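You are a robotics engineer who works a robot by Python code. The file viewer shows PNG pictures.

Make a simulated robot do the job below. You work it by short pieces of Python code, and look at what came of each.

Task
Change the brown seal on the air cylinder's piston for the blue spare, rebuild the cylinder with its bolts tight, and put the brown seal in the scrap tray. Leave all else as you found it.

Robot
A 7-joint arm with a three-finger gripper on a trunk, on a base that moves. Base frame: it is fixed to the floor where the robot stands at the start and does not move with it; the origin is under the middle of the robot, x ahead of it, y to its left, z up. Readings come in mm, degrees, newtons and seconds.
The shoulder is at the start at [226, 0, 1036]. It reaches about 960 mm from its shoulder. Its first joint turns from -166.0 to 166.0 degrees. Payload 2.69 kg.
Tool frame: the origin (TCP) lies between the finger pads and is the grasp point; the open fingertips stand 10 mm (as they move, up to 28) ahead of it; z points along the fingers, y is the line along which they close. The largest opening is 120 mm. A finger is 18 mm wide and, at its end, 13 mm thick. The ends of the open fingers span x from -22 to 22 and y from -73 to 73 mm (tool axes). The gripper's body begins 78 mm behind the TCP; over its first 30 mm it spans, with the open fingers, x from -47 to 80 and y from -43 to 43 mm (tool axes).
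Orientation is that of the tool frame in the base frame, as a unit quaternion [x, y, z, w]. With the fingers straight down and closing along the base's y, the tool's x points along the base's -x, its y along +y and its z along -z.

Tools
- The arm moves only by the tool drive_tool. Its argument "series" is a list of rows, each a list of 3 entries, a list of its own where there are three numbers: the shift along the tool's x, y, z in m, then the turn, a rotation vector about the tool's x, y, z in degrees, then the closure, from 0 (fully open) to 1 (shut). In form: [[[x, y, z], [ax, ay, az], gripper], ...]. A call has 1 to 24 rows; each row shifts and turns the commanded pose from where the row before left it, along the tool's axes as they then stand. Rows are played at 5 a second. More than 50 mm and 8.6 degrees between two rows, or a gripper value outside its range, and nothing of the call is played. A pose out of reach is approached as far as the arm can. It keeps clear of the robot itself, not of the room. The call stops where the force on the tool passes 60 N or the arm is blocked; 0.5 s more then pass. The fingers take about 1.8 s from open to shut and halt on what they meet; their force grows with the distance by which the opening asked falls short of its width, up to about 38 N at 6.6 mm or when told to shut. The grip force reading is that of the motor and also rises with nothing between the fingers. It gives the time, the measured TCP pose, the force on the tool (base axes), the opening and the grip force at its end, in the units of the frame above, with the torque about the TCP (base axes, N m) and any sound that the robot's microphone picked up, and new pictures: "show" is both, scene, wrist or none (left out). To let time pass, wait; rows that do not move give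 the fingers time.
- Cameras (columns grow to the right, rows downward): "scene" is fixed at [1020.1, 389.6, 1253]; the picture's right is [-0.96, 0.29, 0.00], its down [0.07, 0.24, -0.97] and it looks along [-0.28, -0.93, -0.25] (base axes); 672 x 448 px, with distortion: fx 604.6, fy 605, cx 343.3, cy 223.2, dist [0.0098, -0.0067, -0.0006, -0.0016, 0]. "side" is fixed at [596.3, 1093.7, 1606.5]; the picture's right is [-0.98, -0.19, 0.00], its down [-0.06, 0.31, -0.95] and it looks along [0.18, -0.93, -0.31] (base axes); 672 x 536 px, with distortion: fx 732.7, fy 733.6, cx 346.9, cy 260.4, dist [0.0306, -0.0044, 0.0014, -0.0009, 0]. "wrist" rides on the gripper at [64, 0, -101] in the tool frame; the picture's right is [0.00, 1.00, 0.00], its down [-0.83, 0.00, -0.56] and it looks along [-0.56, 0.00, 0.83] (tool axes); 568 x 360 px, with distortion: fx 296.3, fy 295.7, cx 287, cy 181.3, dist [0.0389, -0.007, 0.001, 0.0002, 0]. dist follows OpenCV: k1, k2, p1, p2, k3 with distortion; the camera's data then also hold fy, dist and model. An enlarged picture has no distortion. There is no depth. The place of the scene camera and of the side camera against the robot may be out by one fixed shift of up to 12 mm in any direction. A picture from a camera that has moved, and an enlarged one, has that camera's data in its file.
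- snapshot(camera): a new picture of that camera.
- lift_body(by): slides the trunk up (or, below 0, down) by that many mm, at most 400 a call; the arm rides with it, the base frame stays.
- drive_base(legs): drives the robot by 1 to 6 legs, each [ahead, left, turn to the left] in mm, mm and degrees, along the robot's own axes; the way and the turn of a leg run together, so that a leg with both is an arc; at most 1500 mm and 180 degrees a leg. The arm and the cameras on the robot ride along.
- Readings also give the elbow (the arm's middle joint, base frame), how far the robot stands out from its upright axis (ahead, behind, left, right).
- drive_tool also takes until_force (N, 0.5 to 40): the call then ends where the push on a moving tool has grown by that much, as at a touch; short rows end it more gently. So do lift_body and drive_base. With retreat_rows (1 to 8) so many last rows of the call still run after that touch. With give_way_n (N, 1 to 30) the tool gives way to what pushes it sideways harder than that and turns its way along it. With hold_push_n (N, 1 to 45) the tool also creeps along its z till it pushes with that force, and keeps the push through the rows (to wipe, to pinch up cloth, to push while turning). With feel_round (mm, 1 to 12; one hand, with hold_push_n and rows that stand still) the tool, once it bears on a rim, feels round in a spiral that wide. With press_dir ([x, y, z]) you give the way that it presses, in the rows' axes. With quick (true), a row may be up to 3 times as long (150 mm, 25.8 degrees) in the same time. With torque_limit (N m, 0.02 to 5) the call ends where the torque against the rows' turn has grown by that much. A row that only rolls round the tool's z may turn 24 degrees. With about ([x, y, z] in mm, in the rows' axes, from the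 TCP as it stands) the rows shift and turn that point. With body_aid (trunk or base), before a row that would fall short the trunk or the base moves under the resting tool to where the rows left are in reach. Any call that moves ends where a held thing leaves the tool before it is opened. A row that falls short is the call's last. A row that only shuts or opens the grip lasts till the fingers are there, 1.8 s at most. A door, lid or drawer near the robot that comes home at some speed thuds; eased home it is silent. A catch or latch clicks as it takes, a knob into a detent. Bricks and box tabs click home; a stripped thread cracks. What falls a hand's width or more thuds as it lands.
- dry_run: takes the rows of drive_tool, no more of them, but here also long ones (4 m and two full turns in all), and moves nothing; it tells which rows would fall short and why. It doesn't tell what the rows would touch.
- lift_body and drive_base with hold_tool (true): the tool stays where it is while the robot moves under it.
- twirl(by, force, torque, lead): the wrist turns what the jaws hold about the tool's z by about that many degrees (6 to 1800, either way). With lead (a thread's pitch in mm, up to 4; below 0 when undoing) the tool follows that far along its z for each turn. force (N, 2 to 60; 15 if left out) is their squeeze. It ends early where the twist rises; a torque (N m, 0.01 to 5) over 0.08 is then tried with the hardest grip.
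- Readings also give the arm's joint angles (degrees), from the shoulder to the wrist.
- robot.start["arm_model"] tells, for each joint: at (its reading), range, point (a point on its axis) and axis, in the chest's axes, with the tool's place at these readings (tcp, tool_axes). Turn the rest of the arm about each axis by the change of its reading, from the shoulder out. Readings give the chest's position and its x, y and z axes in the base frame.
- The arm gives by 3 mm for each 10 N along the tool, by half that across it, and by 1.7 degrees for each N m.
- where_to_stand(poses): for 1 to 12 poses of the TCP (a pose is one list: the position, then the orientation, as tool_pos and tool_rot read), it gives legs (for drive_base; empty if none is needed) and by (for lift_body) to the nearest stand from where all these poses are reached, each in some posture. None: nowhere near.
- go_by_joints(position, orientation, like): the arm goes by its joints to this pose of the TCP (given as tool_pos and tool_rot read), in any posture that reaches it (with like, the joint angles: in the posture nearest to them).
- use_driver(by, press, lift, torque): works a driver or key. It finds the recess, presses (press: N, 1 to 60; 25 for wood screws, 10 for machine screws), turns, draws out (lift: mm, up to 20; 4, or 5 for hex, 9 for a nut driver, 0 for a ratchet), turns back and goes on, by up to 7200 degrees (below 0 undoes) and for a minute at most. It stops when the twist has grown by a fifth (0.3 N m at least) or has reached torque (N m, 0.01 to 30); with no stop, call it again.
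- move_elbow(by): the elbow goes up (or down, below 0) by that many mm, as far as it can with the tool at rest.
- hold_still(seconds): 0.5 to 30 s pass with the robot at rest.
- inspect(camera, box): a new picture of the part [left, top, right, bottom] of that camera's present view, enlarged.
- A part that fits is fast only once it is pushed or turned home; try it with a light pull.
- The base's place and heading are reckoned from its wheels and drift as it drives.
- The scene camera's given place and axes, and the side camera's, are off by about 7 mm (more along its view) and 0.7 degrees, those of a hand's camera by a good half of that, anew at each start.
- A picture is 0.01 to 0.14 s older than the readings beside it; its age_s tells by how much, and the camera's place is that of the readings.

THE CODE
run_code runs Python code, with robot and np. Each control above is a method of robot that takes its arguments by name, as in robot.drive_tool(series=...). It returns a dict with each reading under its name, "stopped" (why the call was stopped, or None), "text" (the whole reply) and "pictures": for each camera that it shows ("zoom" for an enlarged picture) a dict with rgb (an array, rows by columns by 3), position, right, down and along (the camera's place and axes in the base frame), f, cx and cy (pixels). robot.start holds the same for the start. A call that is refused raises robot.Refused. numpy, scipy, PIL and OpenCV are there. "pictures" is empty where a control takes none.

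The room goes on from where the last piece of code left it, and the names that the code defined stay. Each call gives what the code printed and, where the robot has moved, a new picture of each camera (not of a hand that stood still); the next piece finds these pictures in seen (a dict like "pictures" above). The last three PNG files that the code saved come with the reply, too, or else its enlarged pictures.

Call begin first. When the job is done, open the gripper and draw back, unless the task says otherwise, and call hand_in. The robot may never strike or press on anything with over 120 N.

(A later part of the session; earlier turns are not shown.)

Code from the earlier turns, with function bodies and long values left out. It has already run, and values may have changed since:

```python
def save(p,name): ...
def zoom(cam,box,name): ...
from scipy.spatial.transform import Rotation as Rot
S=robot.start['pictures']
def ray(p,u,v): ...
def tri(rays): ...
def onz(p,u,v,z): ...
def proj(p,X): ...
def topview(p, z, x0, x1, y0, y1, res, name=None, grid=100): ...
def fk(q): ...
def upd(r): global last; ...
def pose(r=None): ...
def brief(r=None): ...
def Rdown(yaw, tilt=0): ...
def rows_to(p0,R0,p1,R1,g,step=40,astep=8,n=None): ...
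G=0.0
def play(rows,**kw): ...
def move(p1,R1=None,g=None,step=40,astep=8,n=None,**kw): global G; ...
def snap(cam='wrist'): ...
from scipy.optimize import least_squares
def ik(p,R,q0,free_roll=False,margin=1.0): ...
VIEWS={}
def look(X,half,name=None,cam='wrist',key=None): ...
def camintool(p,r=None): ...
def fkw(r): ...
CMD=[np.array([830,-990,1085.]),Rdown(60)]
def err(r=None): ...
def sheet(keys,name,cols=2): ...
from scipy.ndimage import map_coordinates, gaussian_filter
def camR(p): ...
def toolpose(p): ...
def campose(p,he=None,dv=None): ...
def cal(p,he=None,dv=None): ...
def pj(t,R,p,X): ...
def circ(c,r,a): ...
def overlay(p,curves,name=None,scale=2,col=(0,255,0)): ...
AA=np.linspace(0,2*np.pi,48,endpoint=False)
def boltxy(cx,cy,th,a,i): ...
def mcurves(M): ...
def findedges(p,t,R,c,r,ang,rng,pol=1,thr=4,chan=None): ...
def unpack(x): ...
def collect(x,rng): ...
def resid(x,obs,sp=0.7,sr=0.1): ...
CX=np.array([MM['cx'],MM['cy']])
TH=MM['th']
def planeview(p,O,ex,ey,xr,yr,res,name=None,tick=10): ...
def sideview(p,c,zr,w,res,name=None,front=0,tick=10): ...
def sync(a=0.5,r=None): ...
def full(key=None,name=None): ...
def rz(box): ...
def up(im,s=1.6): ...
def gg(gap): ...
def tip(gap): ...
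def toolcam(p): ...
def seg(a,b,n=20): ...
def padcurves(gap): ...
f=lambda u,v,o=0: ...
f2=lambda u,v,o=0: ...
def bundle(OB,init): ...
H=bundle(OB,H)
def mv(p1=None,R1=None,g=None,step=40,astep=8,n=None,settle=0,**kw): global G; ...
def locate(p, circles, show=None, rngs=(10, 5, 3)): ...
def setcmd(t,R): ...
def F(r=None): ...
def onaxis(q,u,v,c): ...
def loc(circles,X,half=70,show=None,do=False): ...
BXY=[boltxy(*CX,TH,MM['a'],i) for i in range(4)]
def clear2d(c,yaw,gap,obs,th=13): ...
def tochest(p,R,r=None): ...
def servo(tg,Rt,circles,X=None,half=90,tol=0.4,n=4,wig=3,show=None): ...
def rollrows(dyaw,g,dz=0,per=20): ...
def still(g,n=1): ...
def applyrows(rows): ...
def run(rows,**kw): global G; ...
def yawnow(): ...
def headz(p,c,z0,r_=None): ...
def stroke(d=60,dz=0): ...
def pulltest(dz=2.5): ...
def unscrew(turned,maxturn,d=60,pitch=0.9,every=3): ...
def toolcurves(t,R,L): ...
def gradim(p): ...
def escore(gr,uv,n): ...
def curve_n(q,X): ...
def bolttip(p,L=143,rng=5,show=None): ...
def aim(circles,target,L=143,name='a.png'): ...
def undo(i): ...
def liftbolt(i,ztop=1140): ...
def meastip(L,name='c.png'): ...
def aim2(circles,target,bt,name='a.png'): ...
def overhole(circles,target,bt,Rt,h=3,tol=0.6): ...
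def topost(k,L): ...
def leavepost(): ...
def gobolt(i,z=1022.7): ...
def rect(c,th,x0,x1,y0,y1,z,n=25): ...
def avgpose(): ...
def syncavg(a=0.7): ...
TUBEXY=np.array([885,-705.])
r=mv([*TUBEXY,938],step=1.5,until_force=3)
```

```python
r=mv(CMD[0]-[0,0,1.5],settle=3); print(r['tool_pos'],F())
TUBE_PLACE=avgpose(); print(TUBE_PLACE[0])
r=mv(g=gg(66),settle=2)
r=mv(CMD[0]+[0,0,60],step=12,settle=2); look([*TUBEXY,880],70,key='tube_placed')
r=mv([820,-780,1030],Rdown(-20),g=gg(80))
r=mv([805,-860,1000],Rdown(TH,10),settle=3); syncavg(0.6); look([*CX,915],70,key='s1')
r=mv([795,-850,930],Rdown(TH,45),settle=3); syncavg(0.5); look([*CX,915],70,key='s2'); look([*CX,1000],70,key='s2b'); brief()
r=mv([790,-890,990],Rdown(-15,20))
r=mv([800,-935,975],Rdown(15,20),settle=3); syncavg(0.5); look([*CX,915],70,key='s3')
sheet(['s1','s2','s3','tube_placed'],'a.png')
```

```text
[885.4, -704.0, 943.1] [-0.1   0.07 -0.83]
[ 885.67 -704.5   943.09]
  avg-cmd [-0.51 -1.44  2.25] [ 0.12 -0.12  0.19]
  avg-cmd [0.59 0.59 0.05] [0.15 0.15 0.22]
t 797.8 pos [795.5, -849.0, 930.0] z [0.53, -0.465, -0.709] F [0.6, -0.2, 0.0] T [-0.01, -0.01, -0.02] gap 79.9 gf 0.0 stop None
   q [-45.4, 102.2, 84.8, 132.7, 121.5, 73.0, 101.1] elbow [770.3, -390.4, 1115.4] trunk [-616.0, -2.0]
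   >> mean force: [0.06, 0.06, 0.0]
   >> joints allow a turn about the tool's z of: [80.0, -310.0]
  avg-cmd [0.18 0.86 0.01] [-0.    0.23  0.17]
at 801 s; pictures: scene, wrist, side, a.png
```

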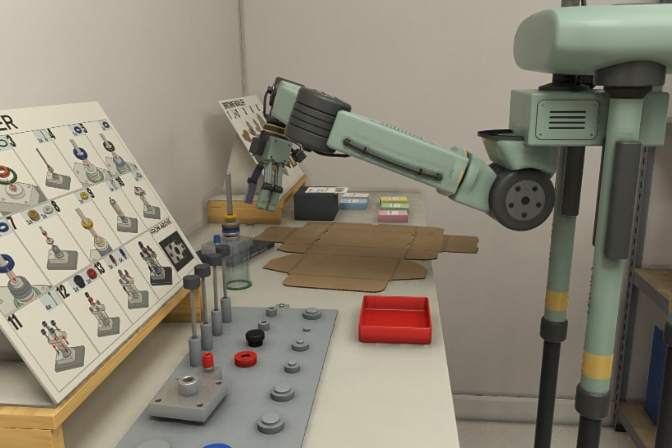

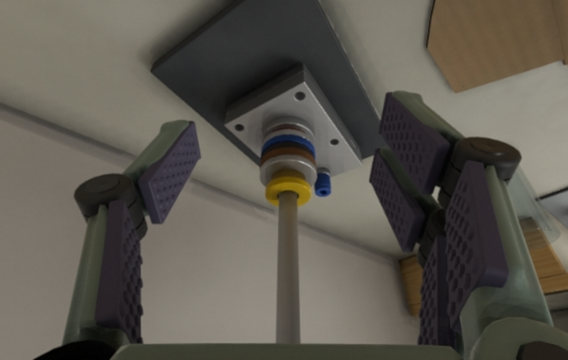

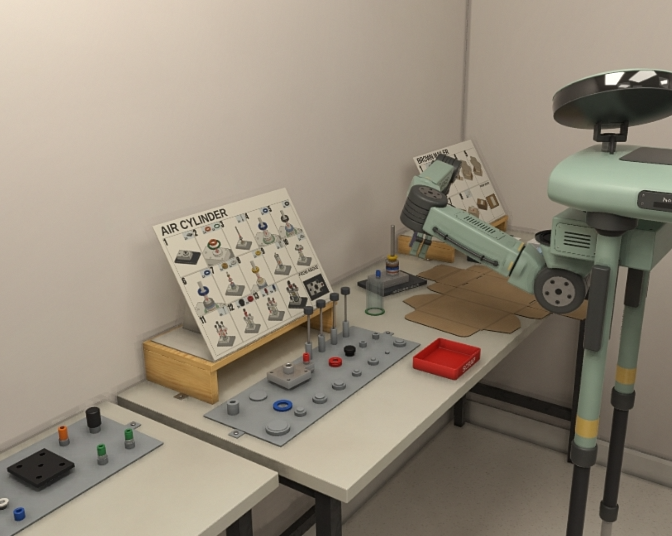

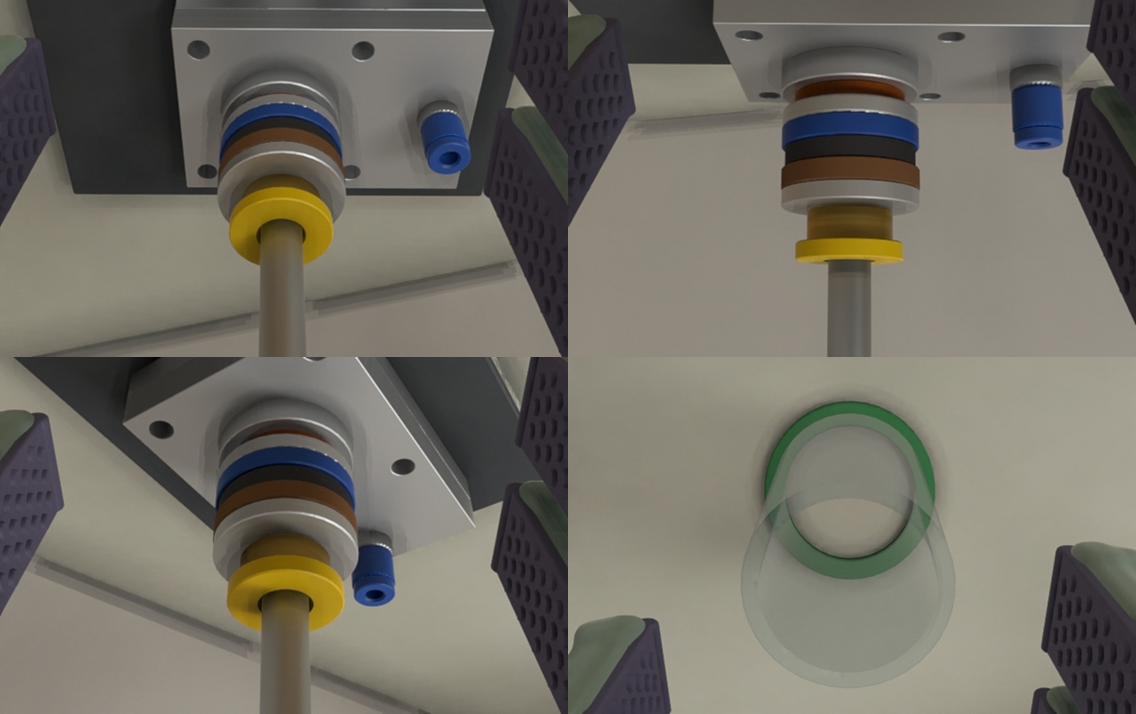

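```python
g1=lambda u,v,ox=0,oy=0:(u-ox,v-oy)
OB3={'s1':dict(h2=(198.5,49.5),h1=(363,50.5),h0=(351,172.5),bf=(448.5,158)),
's2':dict(h2=g1(749.5,35.5,568),h1=g1(951.5,37,568),h3=g1(769,95.5,568),h0=g1(929,96.5,568),bf=g1(1039.5,143,568)),
's3':dict(h3=g1(161.5,429.5,0,357),h1=g1(403,466.5,0,357),bf=g1(374.5,594.5,0,357)),
'tube0':dict(h2=f2(450.5,116),h1=f2(681.5,118),h3=f2(459.5,348),h0=f2(667.5,349.5),bf=f2(807,259.5)),
'tube_pre':dict(h2=f2(423,145.5),h1=f2(705.5,147.5),h3=f2(441,405),h0=f2(684,408))}
init={'h%d'%i:np.r_[BXY[i],887.] for i in range(4)}; init['bf']=np.array([903,-875,912.])
B3=bundle(OB3,init)
for k,v in B3.items(): print(k,v,v-init[k])
print(np.mean([B3['h%d'%i] for i in range(4)],0))
q=cal(VIEWS['s2'])
sideview(q,CX,(880,955),35,0.09,'a.png',front=19.5,tick=5);
sideview(q,CX,(880,955),35,0.09,'b.png',front=0,tick=5);
```

```text
rms 0.5108320865095293
h0 [ 905.3  -913.05  887.37] [ 0.71 -0.58  0.37]
h1 [ 866.45 -878.54  887.07] [ 0.58 -0.36  0.07]
h2 [ 832.02 -917.67  887.01] [ 0.44 -0.78  0.01]
h3 [ 870.61 -951.92  887.42] [ 0.31 -0.73  0.42]
bf [ 904.18 -874.61  908.97] [ 1.18  0.39 -3.03]
[ 868.6  -915.3   887.22]
at 801 s; pictures: a.png, b.png
```

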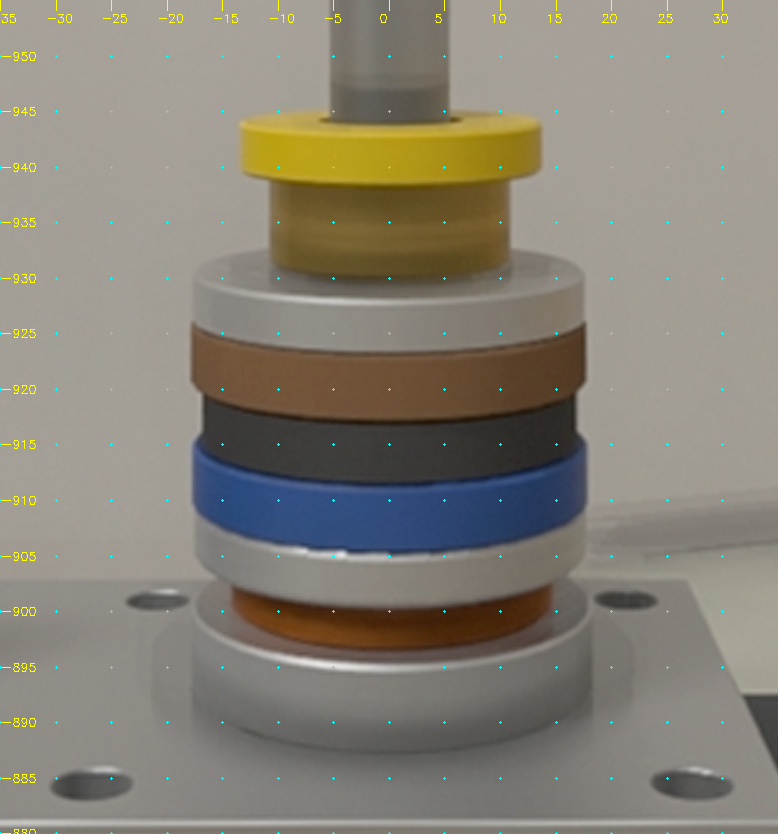

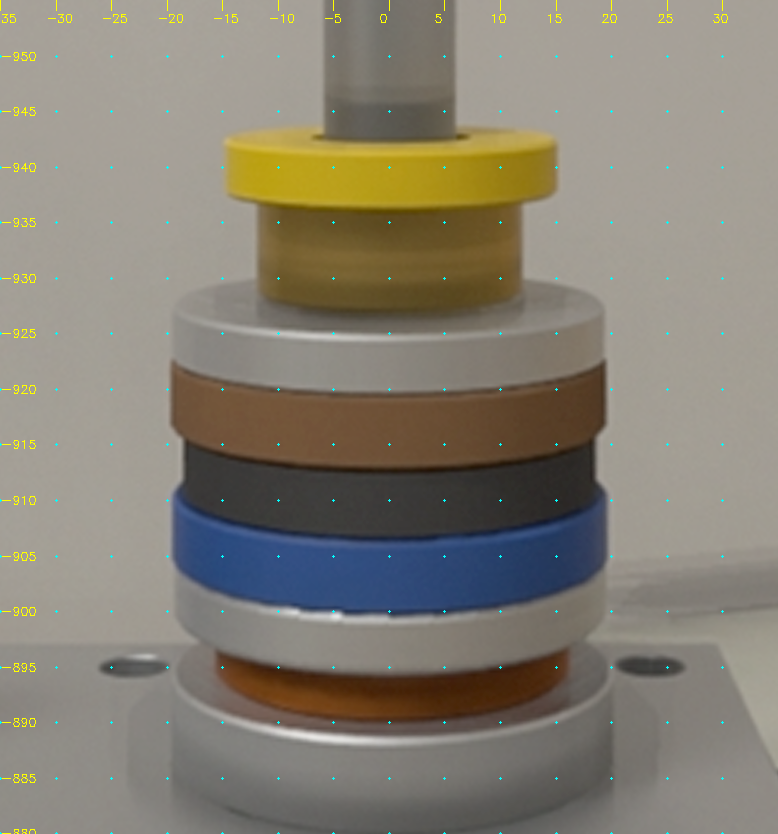

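```python
ZB=887.2
BH=[(np.r_[b,ZB],3.3,180,1,None) for b in BXY]
BF=(np.r_[B3['bf'][:2]-[0.5,-0.6],909.0],6.9,80,1,[1,0,-0.5])
BASE=BH+[BF]
r=mv([810,-900,1075],Rdown(-20,5),g=gg(44))
Rt=Rdown(TH+10)
r=mv([*CX,1080],Rt,settle=3)
p,t,R=loc(BASE,[*CX,930],90,do=True,show='b.png')
r=mv([*CX,1000],Rt,step=12,settle=2)
p,t,R=loc(BASE,[*CX,915],100,do=True)
r=mv([*CX,965.5],Rt,step=3,until_force=3,settle=2); brief()
p,t,R=servo([*CX,965.5],Rt,BASE,X=[*CX,915],half=100,tol=0.45,n=3,show='a.png'); Y_T=(t,R)
zoom('side',[365,215,420,300],'c.png');
```

```text
true [ 868.89 -913.99 1077.94] true-cmd [ 0.8   0.69 -2.06] [-0.07 -0.05 -0.24] rms 0.3
  true [ 867.43 -913.91 1001.36] true-cmd [-0.65  0.77  1.36] [ 0.04 -0.15  0.19] rms 0.38
t 808.1 pos [869.1, -915.9, 965.7] z [0.002, 0.001, -1.0] F [-0.2, -0.3, -0.7] T [0.01, -0.01, 0.01] gap 43.9 gf 0.0 stop None
   q [-15.2, 102.4, 81.7, 69.1, 81.4, 102.0, 131.5] elbow [769.9, -576.5, 1119.0] trunk [-616.0, -2.0]
   >> mean force: [-0.34, -0.35, -0.33]
   >> joints allow a turn about the tool's z of: [40.0, -310.0]
  servo 0 [ 0.56 -1.   -0.25] [ 0.01 -0.11  0.13] rms 0.39
  servo 1 [ 0.06  0.08 -0.29] [ 0.23  0.43 -0.28] rms 0.4
  servo 2 [-0.17  0.03 -0.12] [-0.06 -0.45  0.21] rms 0.4
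  servo 3 [-0.2   0.14 -0.  ] [ 0.08  0.08 -0.35] rms 0.39
at 813 s; pictures: scene, wrist, side, b.png, a.png, c.png
```

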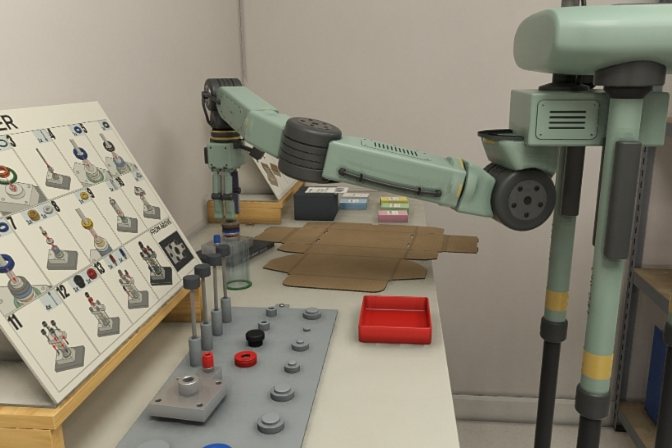

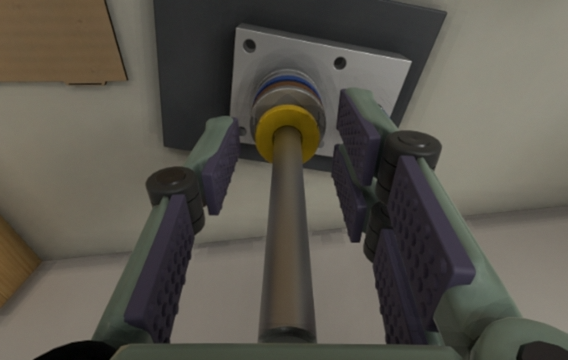

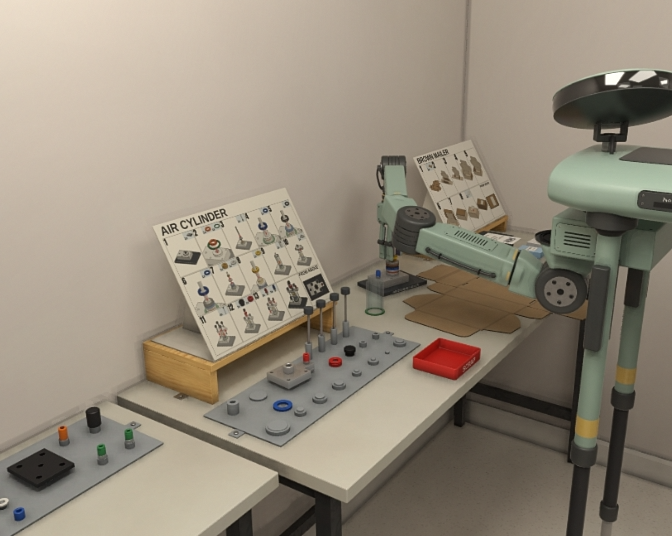

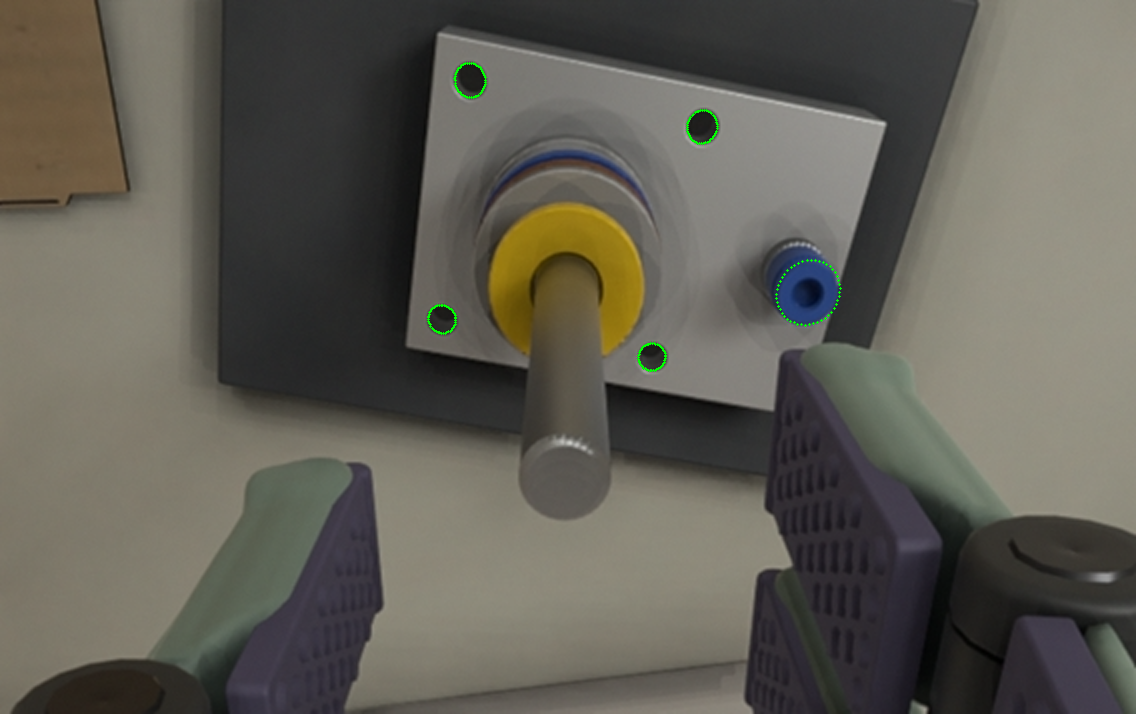

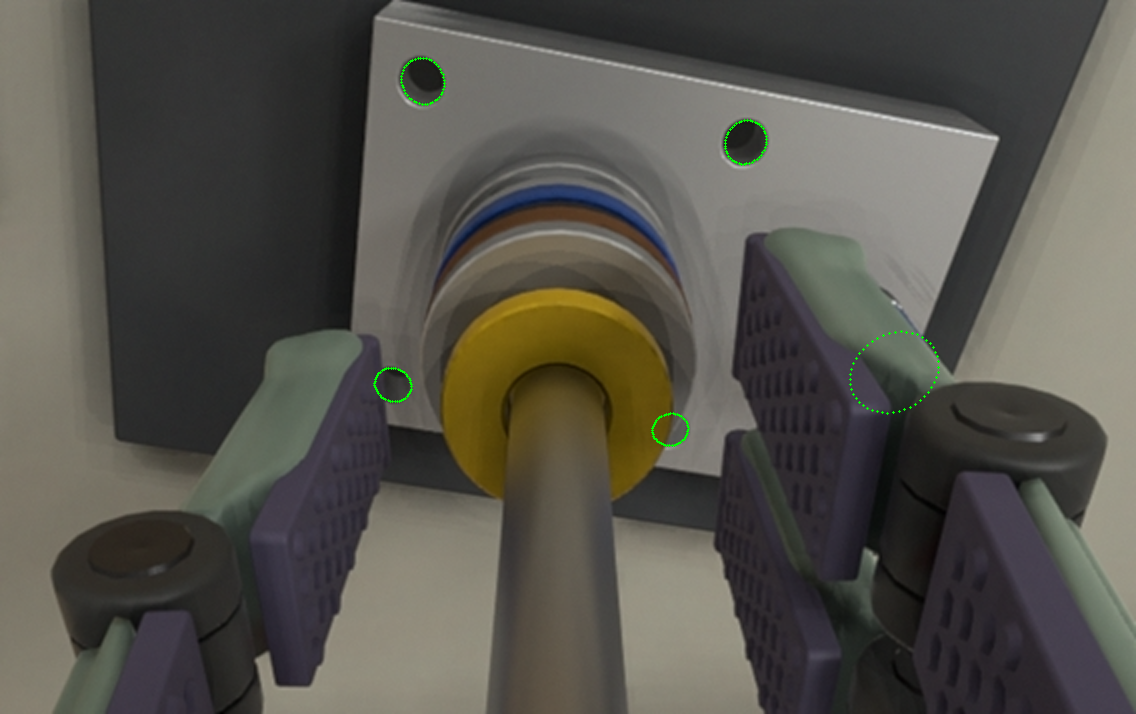

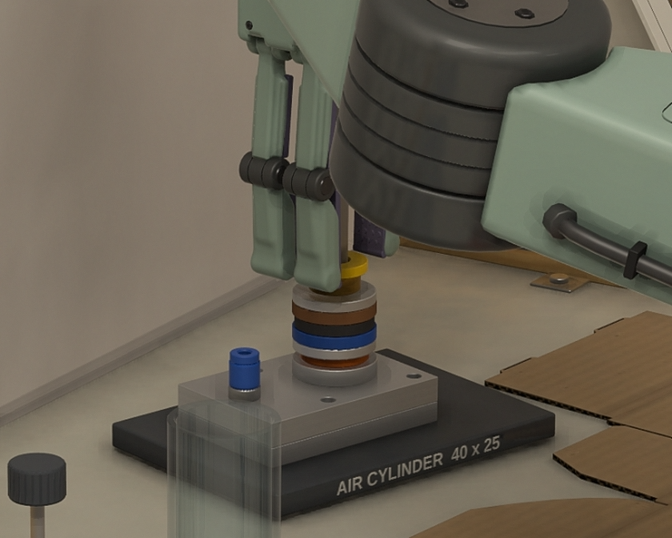

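```python
r=mv(g=gg(23.5),settle=4); brief()
for dz in (2,2,4,8):
    r=mv(CMD[0]+[0,0,dz],settle=3); print(r['tool_pos'],F(),r['ft_torque'])
    if F()[2]<-1.5: break
zoom('side',[370,235,415,290],'c.png');
```

```text
t 814.3 pos [866.7, -914.6, 966.6] z [-0.001, 0.002, -1.0] F [0.6, 0.7, 0.4] T [-0.01, 0.0, 0.01] gap 29.4 gf 22.8 stop None
   q [-15.4, 102.4, 81.6, 69.2, 81.1, 102.2, 132.0] elbow [771.1, -574.2, 1121.3] trunk [-616.0, -2.0]
   >> mean force: [-0.05, -0.04, 0.09]
   >> joints allow a turn about the tool's z of: [40.0, -310.0]
[869.0, -914.9, 968.5] [ 0.16  0.12 -0.13] [-0.03, 0.03, 0.0]
[868.0, -914.2, 970.5] [ 0.09 -0.04  0.08] [-0.02, -0.03, 0.02]
[867.8, -914.7, 973.4] [-0.01 -0.16 -0.05] [-0.02, -0.02, 0.01]
[868.0, -914.4, 983.3] [ 0.03 -0.12  0.24] [0.01, 0.02, -0.01]
at 818 s; pictures: scene, wrist, side, c.png
```

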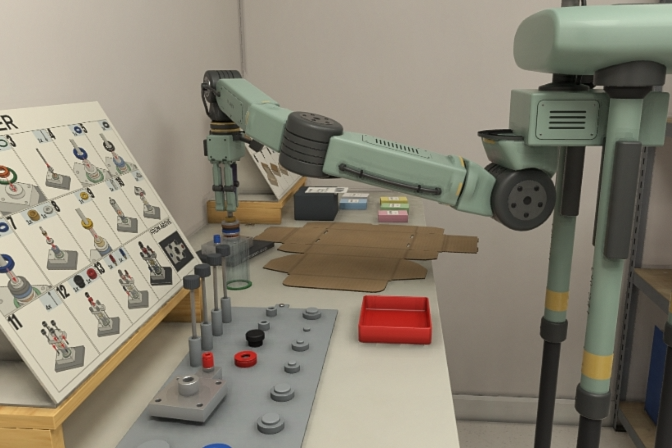

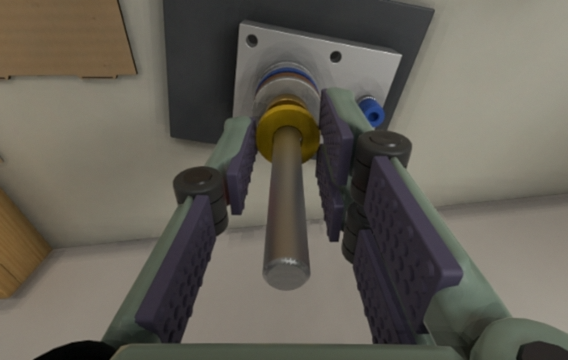

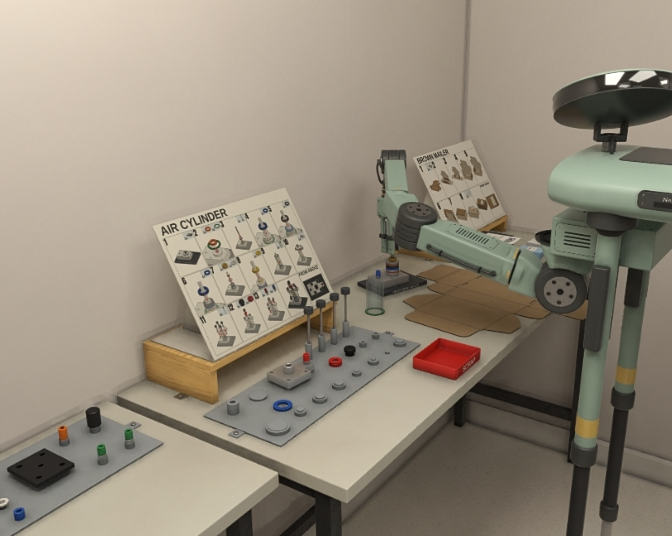

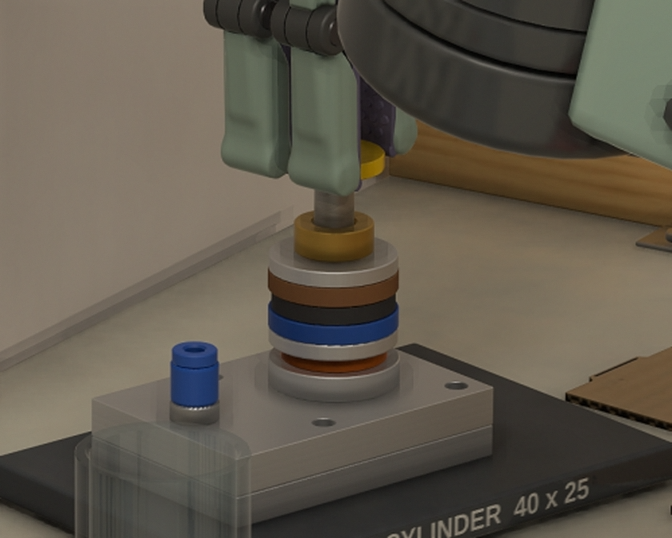

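```python
def ring3(c,n,r_,a):
    n=np.array(n,float)/np.linalg.norm(n); e2=np.array([0,1.,0]); e2=e2-n*(e2@n); e2/=np.linalg.norm(e2); e1=np.cross(e2,n)
    return np.array(c)+r_*(np.cos(a)[:,None]*e1+np.sin(a)[:,None]*e2)
def edges3(p,q,curve,a,rng,thr=2.5,chan=None):
    im=p.get('_g')
    if im is None: im=p['_g']=gaussian_filter(np.asarray(p['rgb'],float),(0.8,0.8,0))
    t,R=q['position'],camR(q)
    uv=pj(t,R,q,curve(a)); tg=pj(t,R,q,curve(a+1e-3))-uv; tg/=np.linalg.norm(tg,axis=1)[:,None]; n=np.stack([tg[:,1],-tg[:,0]],1)
    cc=pj(t,R,q,curve(AA)).mean(0); n*=np.sign(((uv-cc)*n).sum(1))[:,None]
    s=np.arange(-rng,rng+.01,0.25); out=[]; Hh,Ww=im.shape[:2]
    for i in range(len(a)):
        w=uv[i]+s[:,None]*n[i]
        if w.min()<2 or w[:,0].max()>Ww-3 or w[:,1].max()>Hh-3: continue
        g=np.gradient(np.stack([map_coordinates(im[...,k],[w[:,1],w[:,0]],order=1) for k in range(3)],1),0.25,axis=0)
        v=gaussian_filter(np.linalg.norm(g,axis=1)/1.7 if chan is None else g@np.array(chan,float),2); j=np.argmax(v)
        if v[j]>thr and 0<j<len(s)-1: out.append((a[i],*w[j],*n[i]))
    return np.array(out).reshape(-1,5)
def fitring(p,q,c0,n0,arcs,free_tilt=True,sc=(2,2,1.0),st=3,rngs=(10,5,3),show=None):
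    # arcs: (radius,depth along n,a0,a1,chan); angle 0 = tool +x (camera side); n points down
    n0=np.array(n0,float)
    def un(x): return np.array(c0)+x[:3],Rot.from_rotvec(np.radians([x[3],x[4],0])).apply(n0)
    x=np.zeros(5)
    for rng in rngs:
        c,n=un(x); obs=[]
        for r_,dz,a0,a1,ch in arcs:
            e=edges3(p,q,lambda a:ring3(c+dz*n,n,r_,a),np.radians(np.linspace(a0,a1,int(abs(a1-a0)/5)+1)),rng,chan=ch)
            if len(e): obs.append((r_,dz,e))
        def res(x):
            c,n=un(x); o=[]
            for r_,dz,e in obs:
                d=((pj(q['position'],camR(q),q,ring3(c+dz*n,n,r_,e[:,0]))-e[:,1:3])*e[:,3:5]).sum(1); k=rng/4
                o.append(np.sign(d)*np.sqrt(2*np.log1p(d*d/k**2))*k/2)
            return np.concatenate(o+[x[:3]/np.array(sc),x[3:]/(st if free_tilt else 0.01)])
        s=least_squares(res,x); x=s.x
    c,n=un(x)
    if show: overlay(q,[ring3(c+dz*n,n,r_,np.radians(np.linspace(a0,a1,int(abs(a1-a0)/7)+1))) for r_,dz,a0,a1,ch in arcs],show)
    print('  ring c',c,'tilt',x[3:],'rms',round(float(np.sqrt(np.mean(s.fun**2))),2))
    return c,n
def handpic(z=24,half=45):
    u,v=proj(toolcam(S['wrist']),[0,0,z])[0]; hx=half*568/360
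    p=robot.inspect(camera='wrist',box=[int(u-hx),int(v-half),int(u+hx),int(v+half)])['pictures']['zoom']; p['tp'],p['tR']=pose(); return p
r=mv([*CX,1078],step=3,until_force=2.5); print(r['tool_pos'],F())
assert not r['stopped']
zoom('side',[365,215,420,300],'c.png');
r=mv([820,-760,1070],Rdown(0),settle=2)
p=handpic(); VIEWS['hy']=p
YARC=[(15,0.3,120,240,None),(15,4.7,-60,60,None),(15,0.3,-60,60,None),(7,0,-180,180,None)]
yc,yn=fitring(p,toolcam(p),[0,0,22.3],[0,0,1],YARC,show='a.png')
```

```text
[869.5, -914.6, 1077.3] [-0.3 -0.4 -0.5]
  ring c [-0.46  0.05 22.21] tilt [0.23 3.3 ] rms 0.47
at 827 s; pictures: scene, wrist, side, c.png, a.png
```

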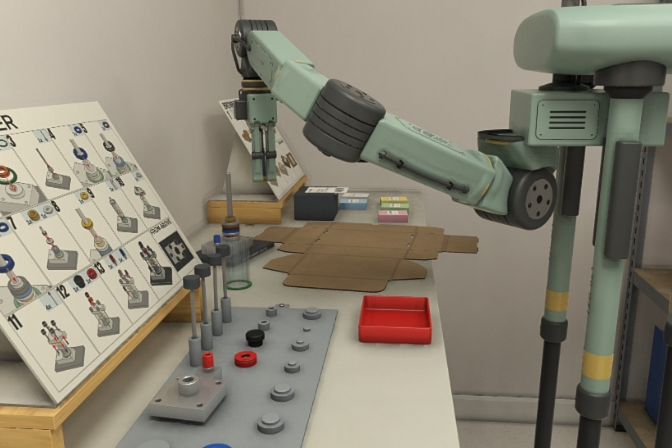

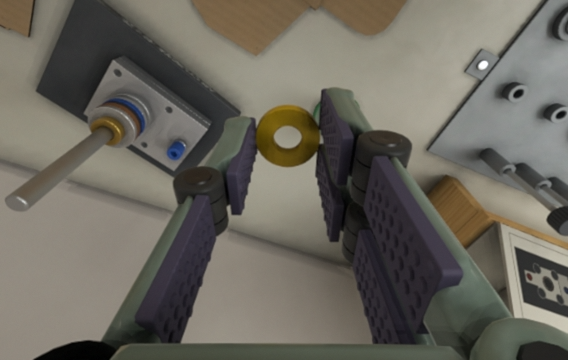

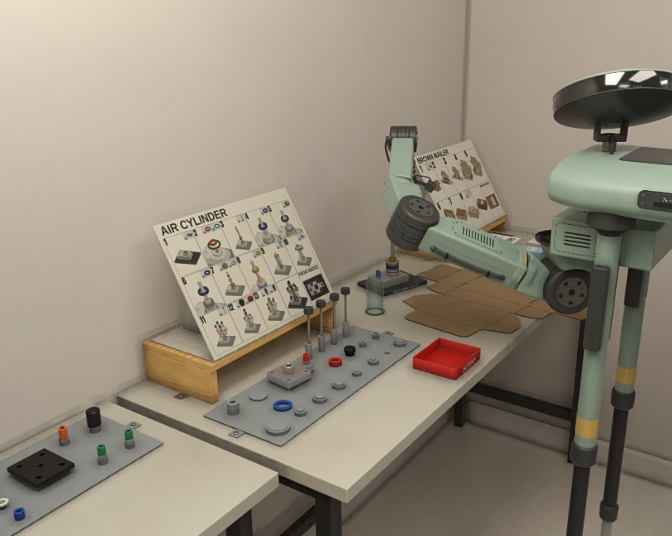

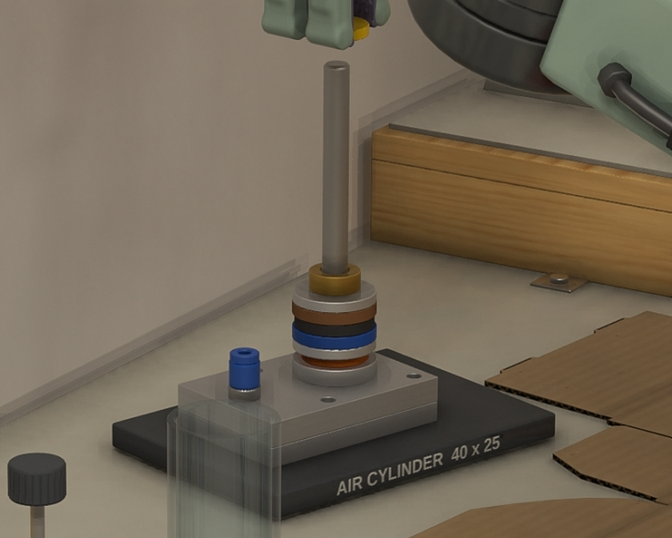

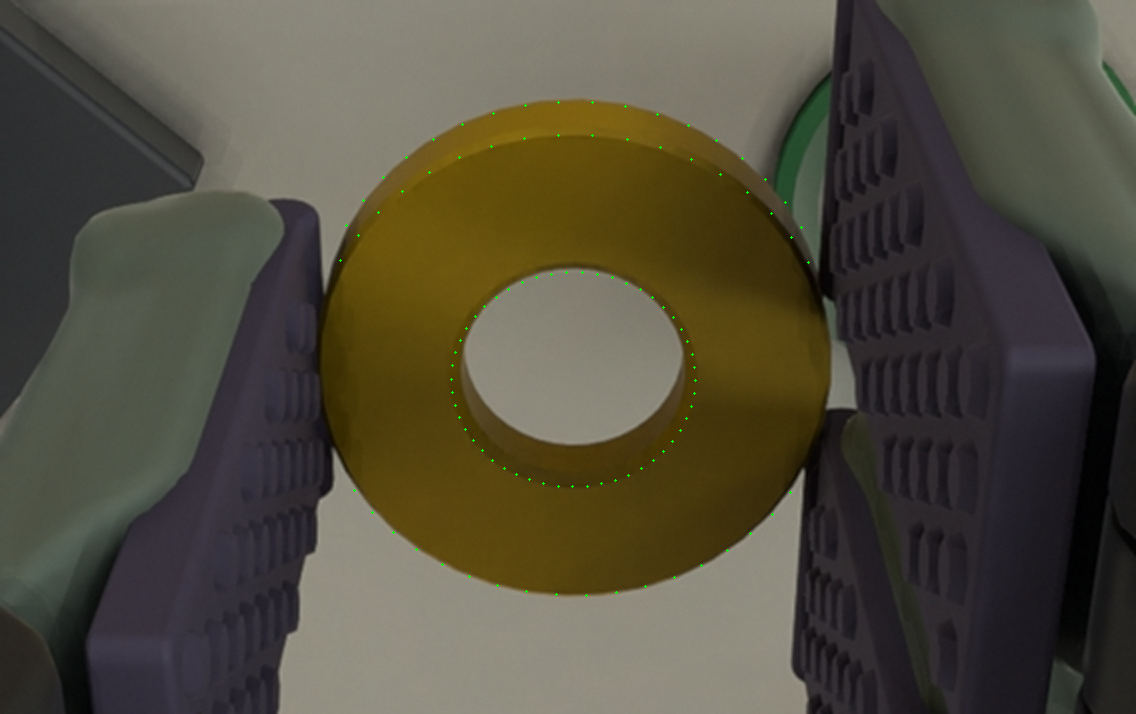

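```python
YARC=[(15,0.3,120,240,None),(15,4.7,-60,60,None),(6.65,0.6,-70,70,None),(6.65,4.4,110,250,None)]
yc,yn=fitring(p,toolcam(p),[0,0,22.3],[0,0,1],YARC)
def locate(p,circles,show=None,rngs=(10,5,3)):
    d=np.zeros(6)
    for rng in rngs:
        t,R=campose(p,None,d); obs=[]
        for c,r_,arc,pol,ch in circles:
            a0=np.arctan2(c[1]-t[1],c[0]-t[0])+(np.pi if arc<0 else 0)
            e=findedges(p,t,R,np.array(c),r_,a0+np.radians(np.linspace(-arc,arc,31)),rng,pol=pol,chan=ch)
            if len(e): obs.append((np.array(c),r_,e))
        def res(d):
            t,R=campose(p,None,d); o=[]
            for c,r_,e in obs:
                q=((pj(t,R,p,circ(c,r_,e[:,0]))-e[:,1:3])*e[:,3:5]).sum(1); sc=rng/4
                o.append(np.sign(q)*np.sqrt(2*np.log1p(q*q/sc**2))*sc/2)
            return np.concatenate(o+[d[:3]/np.array([0.6,0.6,0.35]),d[3:]/0.06])
        s=least_squares(res,d); d=s.x
    p['dv']=d
    if show: overlay(cal(p,dv=d),[circ(c,r_,AA) for c,r_,*_ in circles],show)
    t,R=p['_tp']
    return t+d[:3],Rot.from_rotvec(np.radians(d[3:])).as_matrix()@R,np.sqrt(np.mean(s.fun**2))
Rt=Rdown(20)
r=mv([830,-500,1030],Rt); r=mv([*H['yellow'][:2],990],Rt)
r=mv([*(H['yellow'][:2]+Rt[:2,0]*-18),935],Rt,step=20,settle=3); syncavg(0.8)
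p=look(H['yellow'],40); q=cal(p); VIEWS['yh']=p
overlay(q,[circ(H['yellow'],5.2,AA),circ(H['yellow']-[0,0,3],11.5,AA)],'a.png');
```

```text
ring c [-0.93  0.02 23.66] tilt [-0.65  0.88] rms 0.23
  avg-cmd [ 1.39  0.04 -1.23] [-0.28  0.19 -0.08]
at 832 s; pictures: scene, wrist, side, a.png
```

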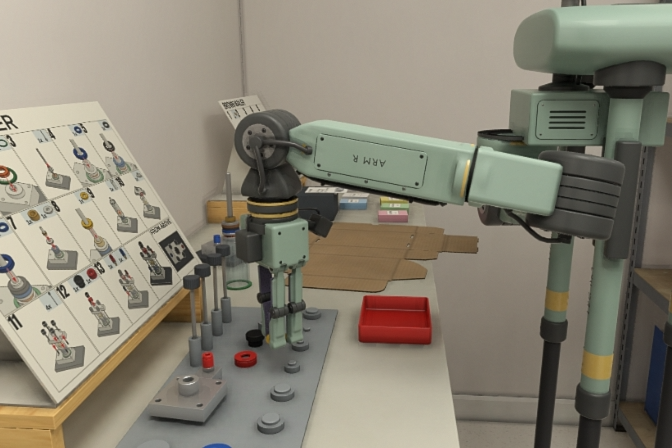

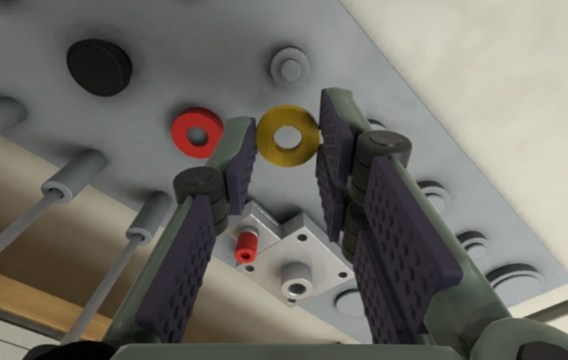

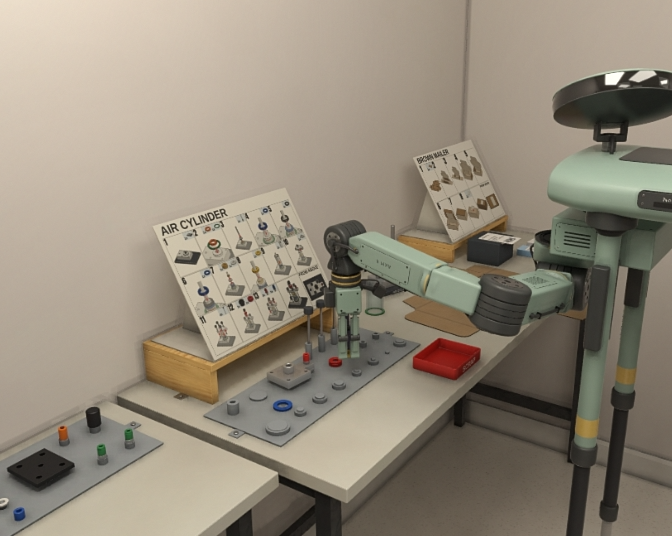

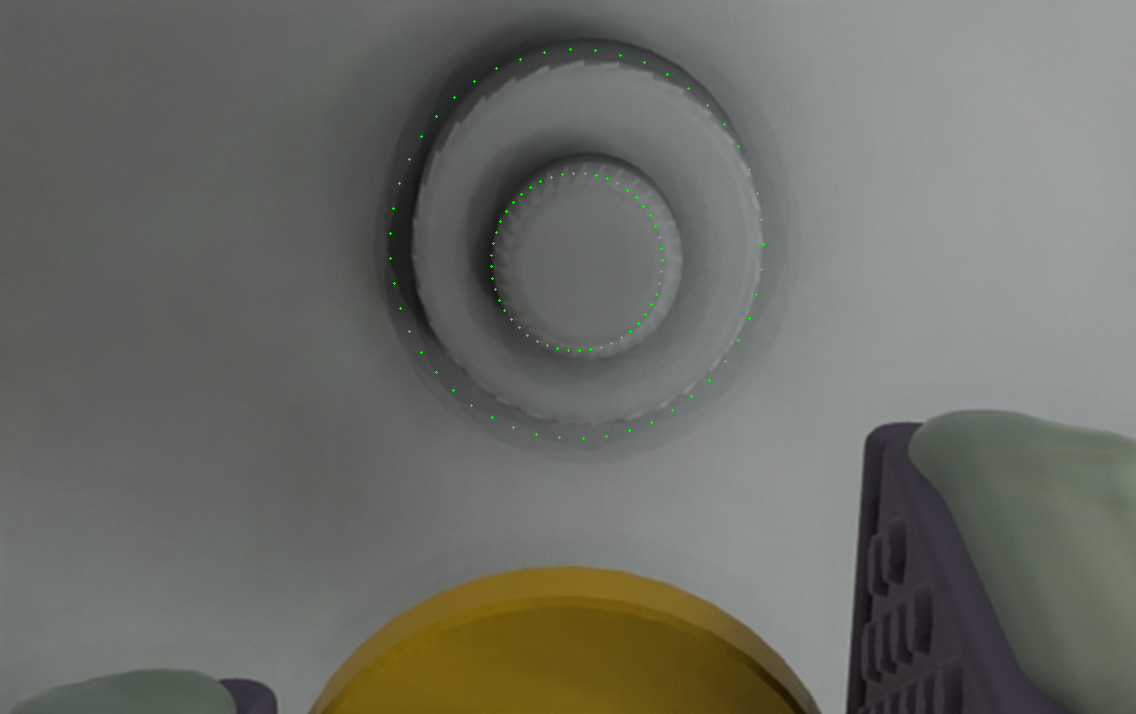

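```python
def place(xy,c,Rt,zhover,zmin,uf=3):
    o=Rt@np.array(c); tg=np.array(xy[:2])-o[:2]
    mv([*tg,zhover+10],Rt,step=12,settle=2); syncavg(0.5)
    mv([*tg,zhover],Rt,step=5,settle=2)
    r=mv([*tg,zmin],Rt,step=1.5,until_force=uf)
    t,R=avgpose(); w=t+R@np.array(c); print('  stop; ring top centre',w,'F',F())
    return r,w
tq,Rq=toolpose(p); hy=onz(q,*f2(588,260),865.5); print(hy-H['yellow'])
H['yellow']=H['yellow']+0.6*(hy-H['yellow'])*[1,1,0]
r,w=place(H['yellow'],[-0.5,0,22.6],Rt,899,884)
look(H['yellow'],35,'c.png',cam='scene');
```

```text
[-0.31  0.64 -0.49]
  avg-cmd [ 0.95 -0.34  0.54] [ 0.25 -0.02 -0.08]
  STOP: stopped in row 7: the force on the tool changed by as much as was asked; the commanded pose now lies on the row's line, as far along as the tool got
  stop; ring top centre [ 866.59 -329.7   871.29] F [0.2 0.4 0.7]
at 836 s; pictures: scene, wrist, side, c.png
```

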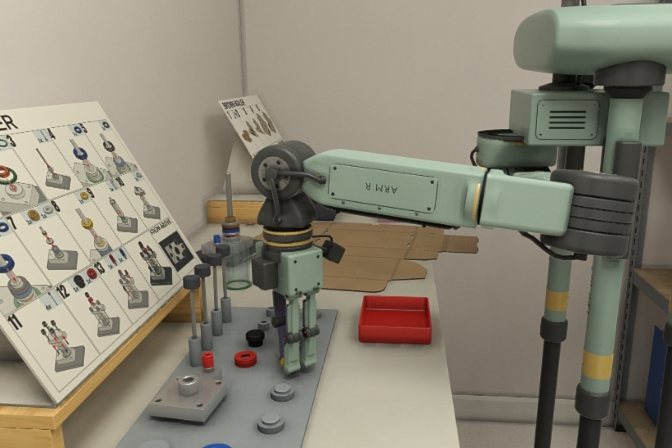

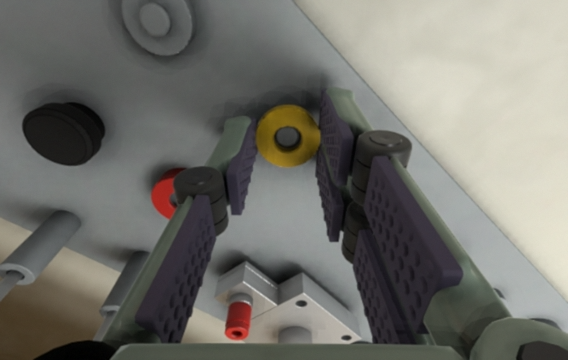

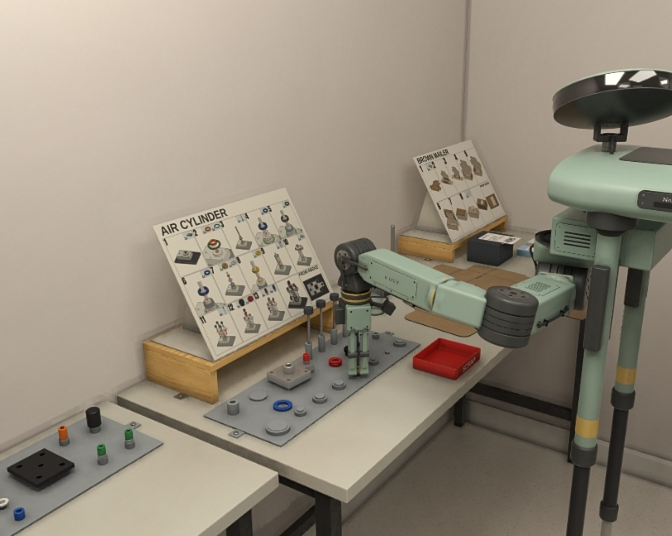

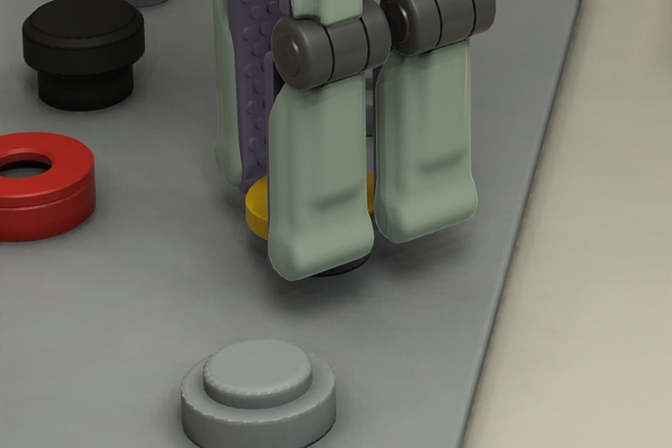

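```python
p=handpic(); save(p,'a.png')
for k in range(4):
    r=mv(CMD[0]-[0,0,1.3],settle=3); t,R=avgpose(); print(t,F())
    if F()[2]>2.5: break
p=handpic(); save(p,'b.png')
```

```text
[ 866.25 -330.53  893.36] [ 0.27 -0.14  0.41]
[ 865.9  -330.24  892.62] [0.4  0.06 1.11]
[ 865.85 -330.25  892.62] [ 0.07 -0.16  2.42]
[ 865.87 -330.21  892.57] [0.24 0.09 5.14]
at 840 s; pictures: scene, wrist, side, a.png, b.png
```

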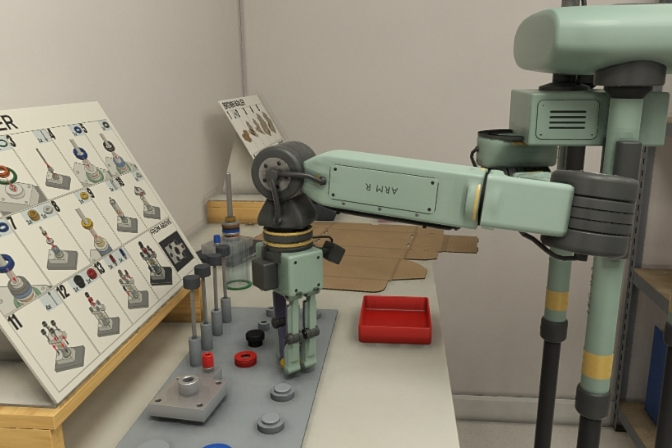

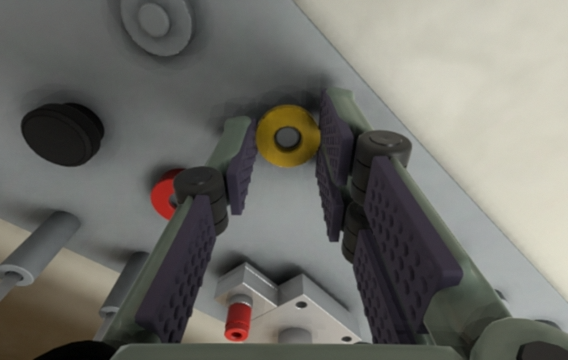

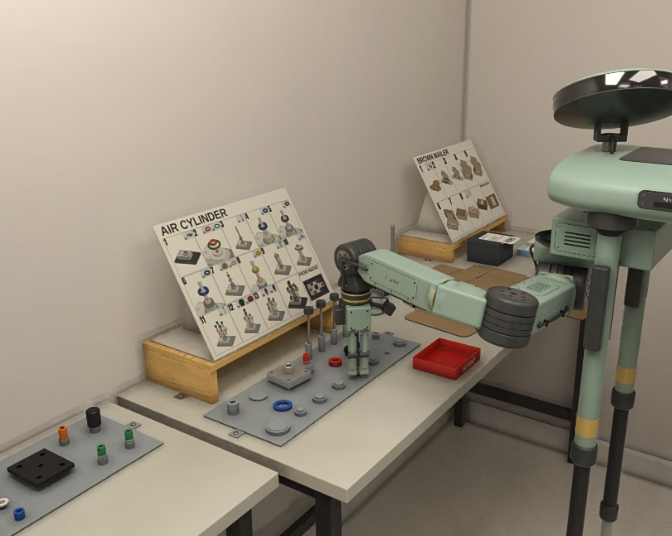

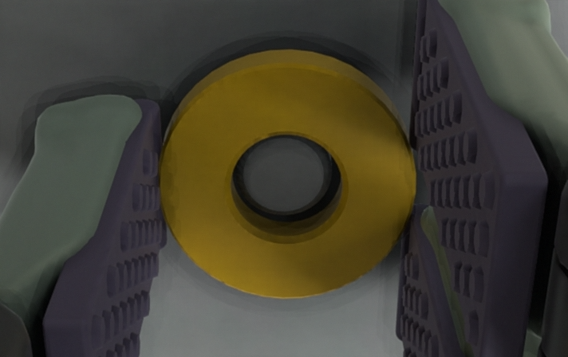

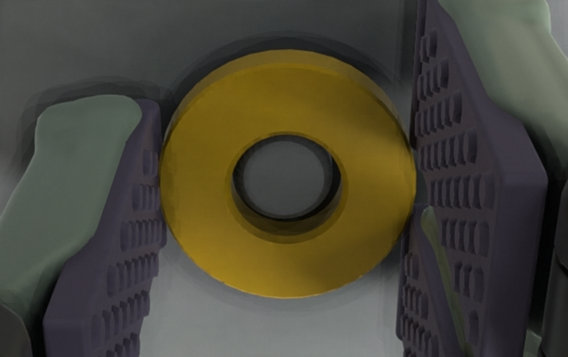

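```python
r=mv(CMD[0]+[0,0,2],settle=2); Y_PLACE=avgpose(); print(Y_PLACE[0],F())
r=mv(g=gg(44),settle=2)
r=mv(CMD[0]+[0,0,45],step=12,settle=2); syncavg(0.8); look(H['yellow'],45,'b.png',key='yellow_placed')
r=mv([830,-480,1040],Rdown(10)); r=mv([810,-780,1080],Rdown(-20),g=gg(38))
Rt=Rdown(TH+10)
r=mv([*CX,1080],Rt,settle=3)
p,t,R=loc(BASE,[*CX,930],90,do=True)
r=mv([*CX,1000],Rt,step=12,settle=2)
p,t,R=loc(BASE,[*CX,915],100,do=True)
r=mv([*CX,960],Rt,step=2.5,until_force=3,settle=2); brief()
p,t,R=servo([*CX,960],Rt,BH,X=[*CX,915],half=100,tol=0.45,n=3,show='a.png'); BR_T=(t,R)
```

```text
[ 865.85 -330.25  892.62] [0.02 0.06 2.73]
  avg-cmd [ 0.23 -0.49  0.68] [ 0.16 -0.04 -0.12]
  true [ 867.26 -913.78 1082.41] true-cmd [-0.83  0.9   2.41] [-0.01  0.11 -0.07] rms 0.32
  true [ 869.62 -914.13  999.9 ] true-cmd [ 1.54  0.55 -0.1 ] [-0.14  0.03  0.05] rms 0.47
t 853.6 pos [868.1, -915.0, 959.5] z [-0.001, -0.002, -1.0] F [0.1, -0.4, 0.1] T [-0.04, 0.02, 0.02] gap 38.6 gf 0.0 stop None
   q [-16.0, 105.7, 87.3, 69.8, 75.9, 97.7, 132.2] elbow [767.3, -574.9, 1138.6] trunk [-616.0, -3.0]
   >> mean force: [-0.19, 0.14, 0.06]
   >> joints allow a turn about the tool's z of: [40.0, -310.0]
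  servo 0 [-0.43 -0.26 -0.6 ] [-0.11  0.11  0.02] rms 0.41
  servo 1 [ 0.15 -0.38 -0.06] [-0.11  0.15  0.01] rms 0.47
at 855 s; pictures: scene, wrist, side, b.png, a.png
```

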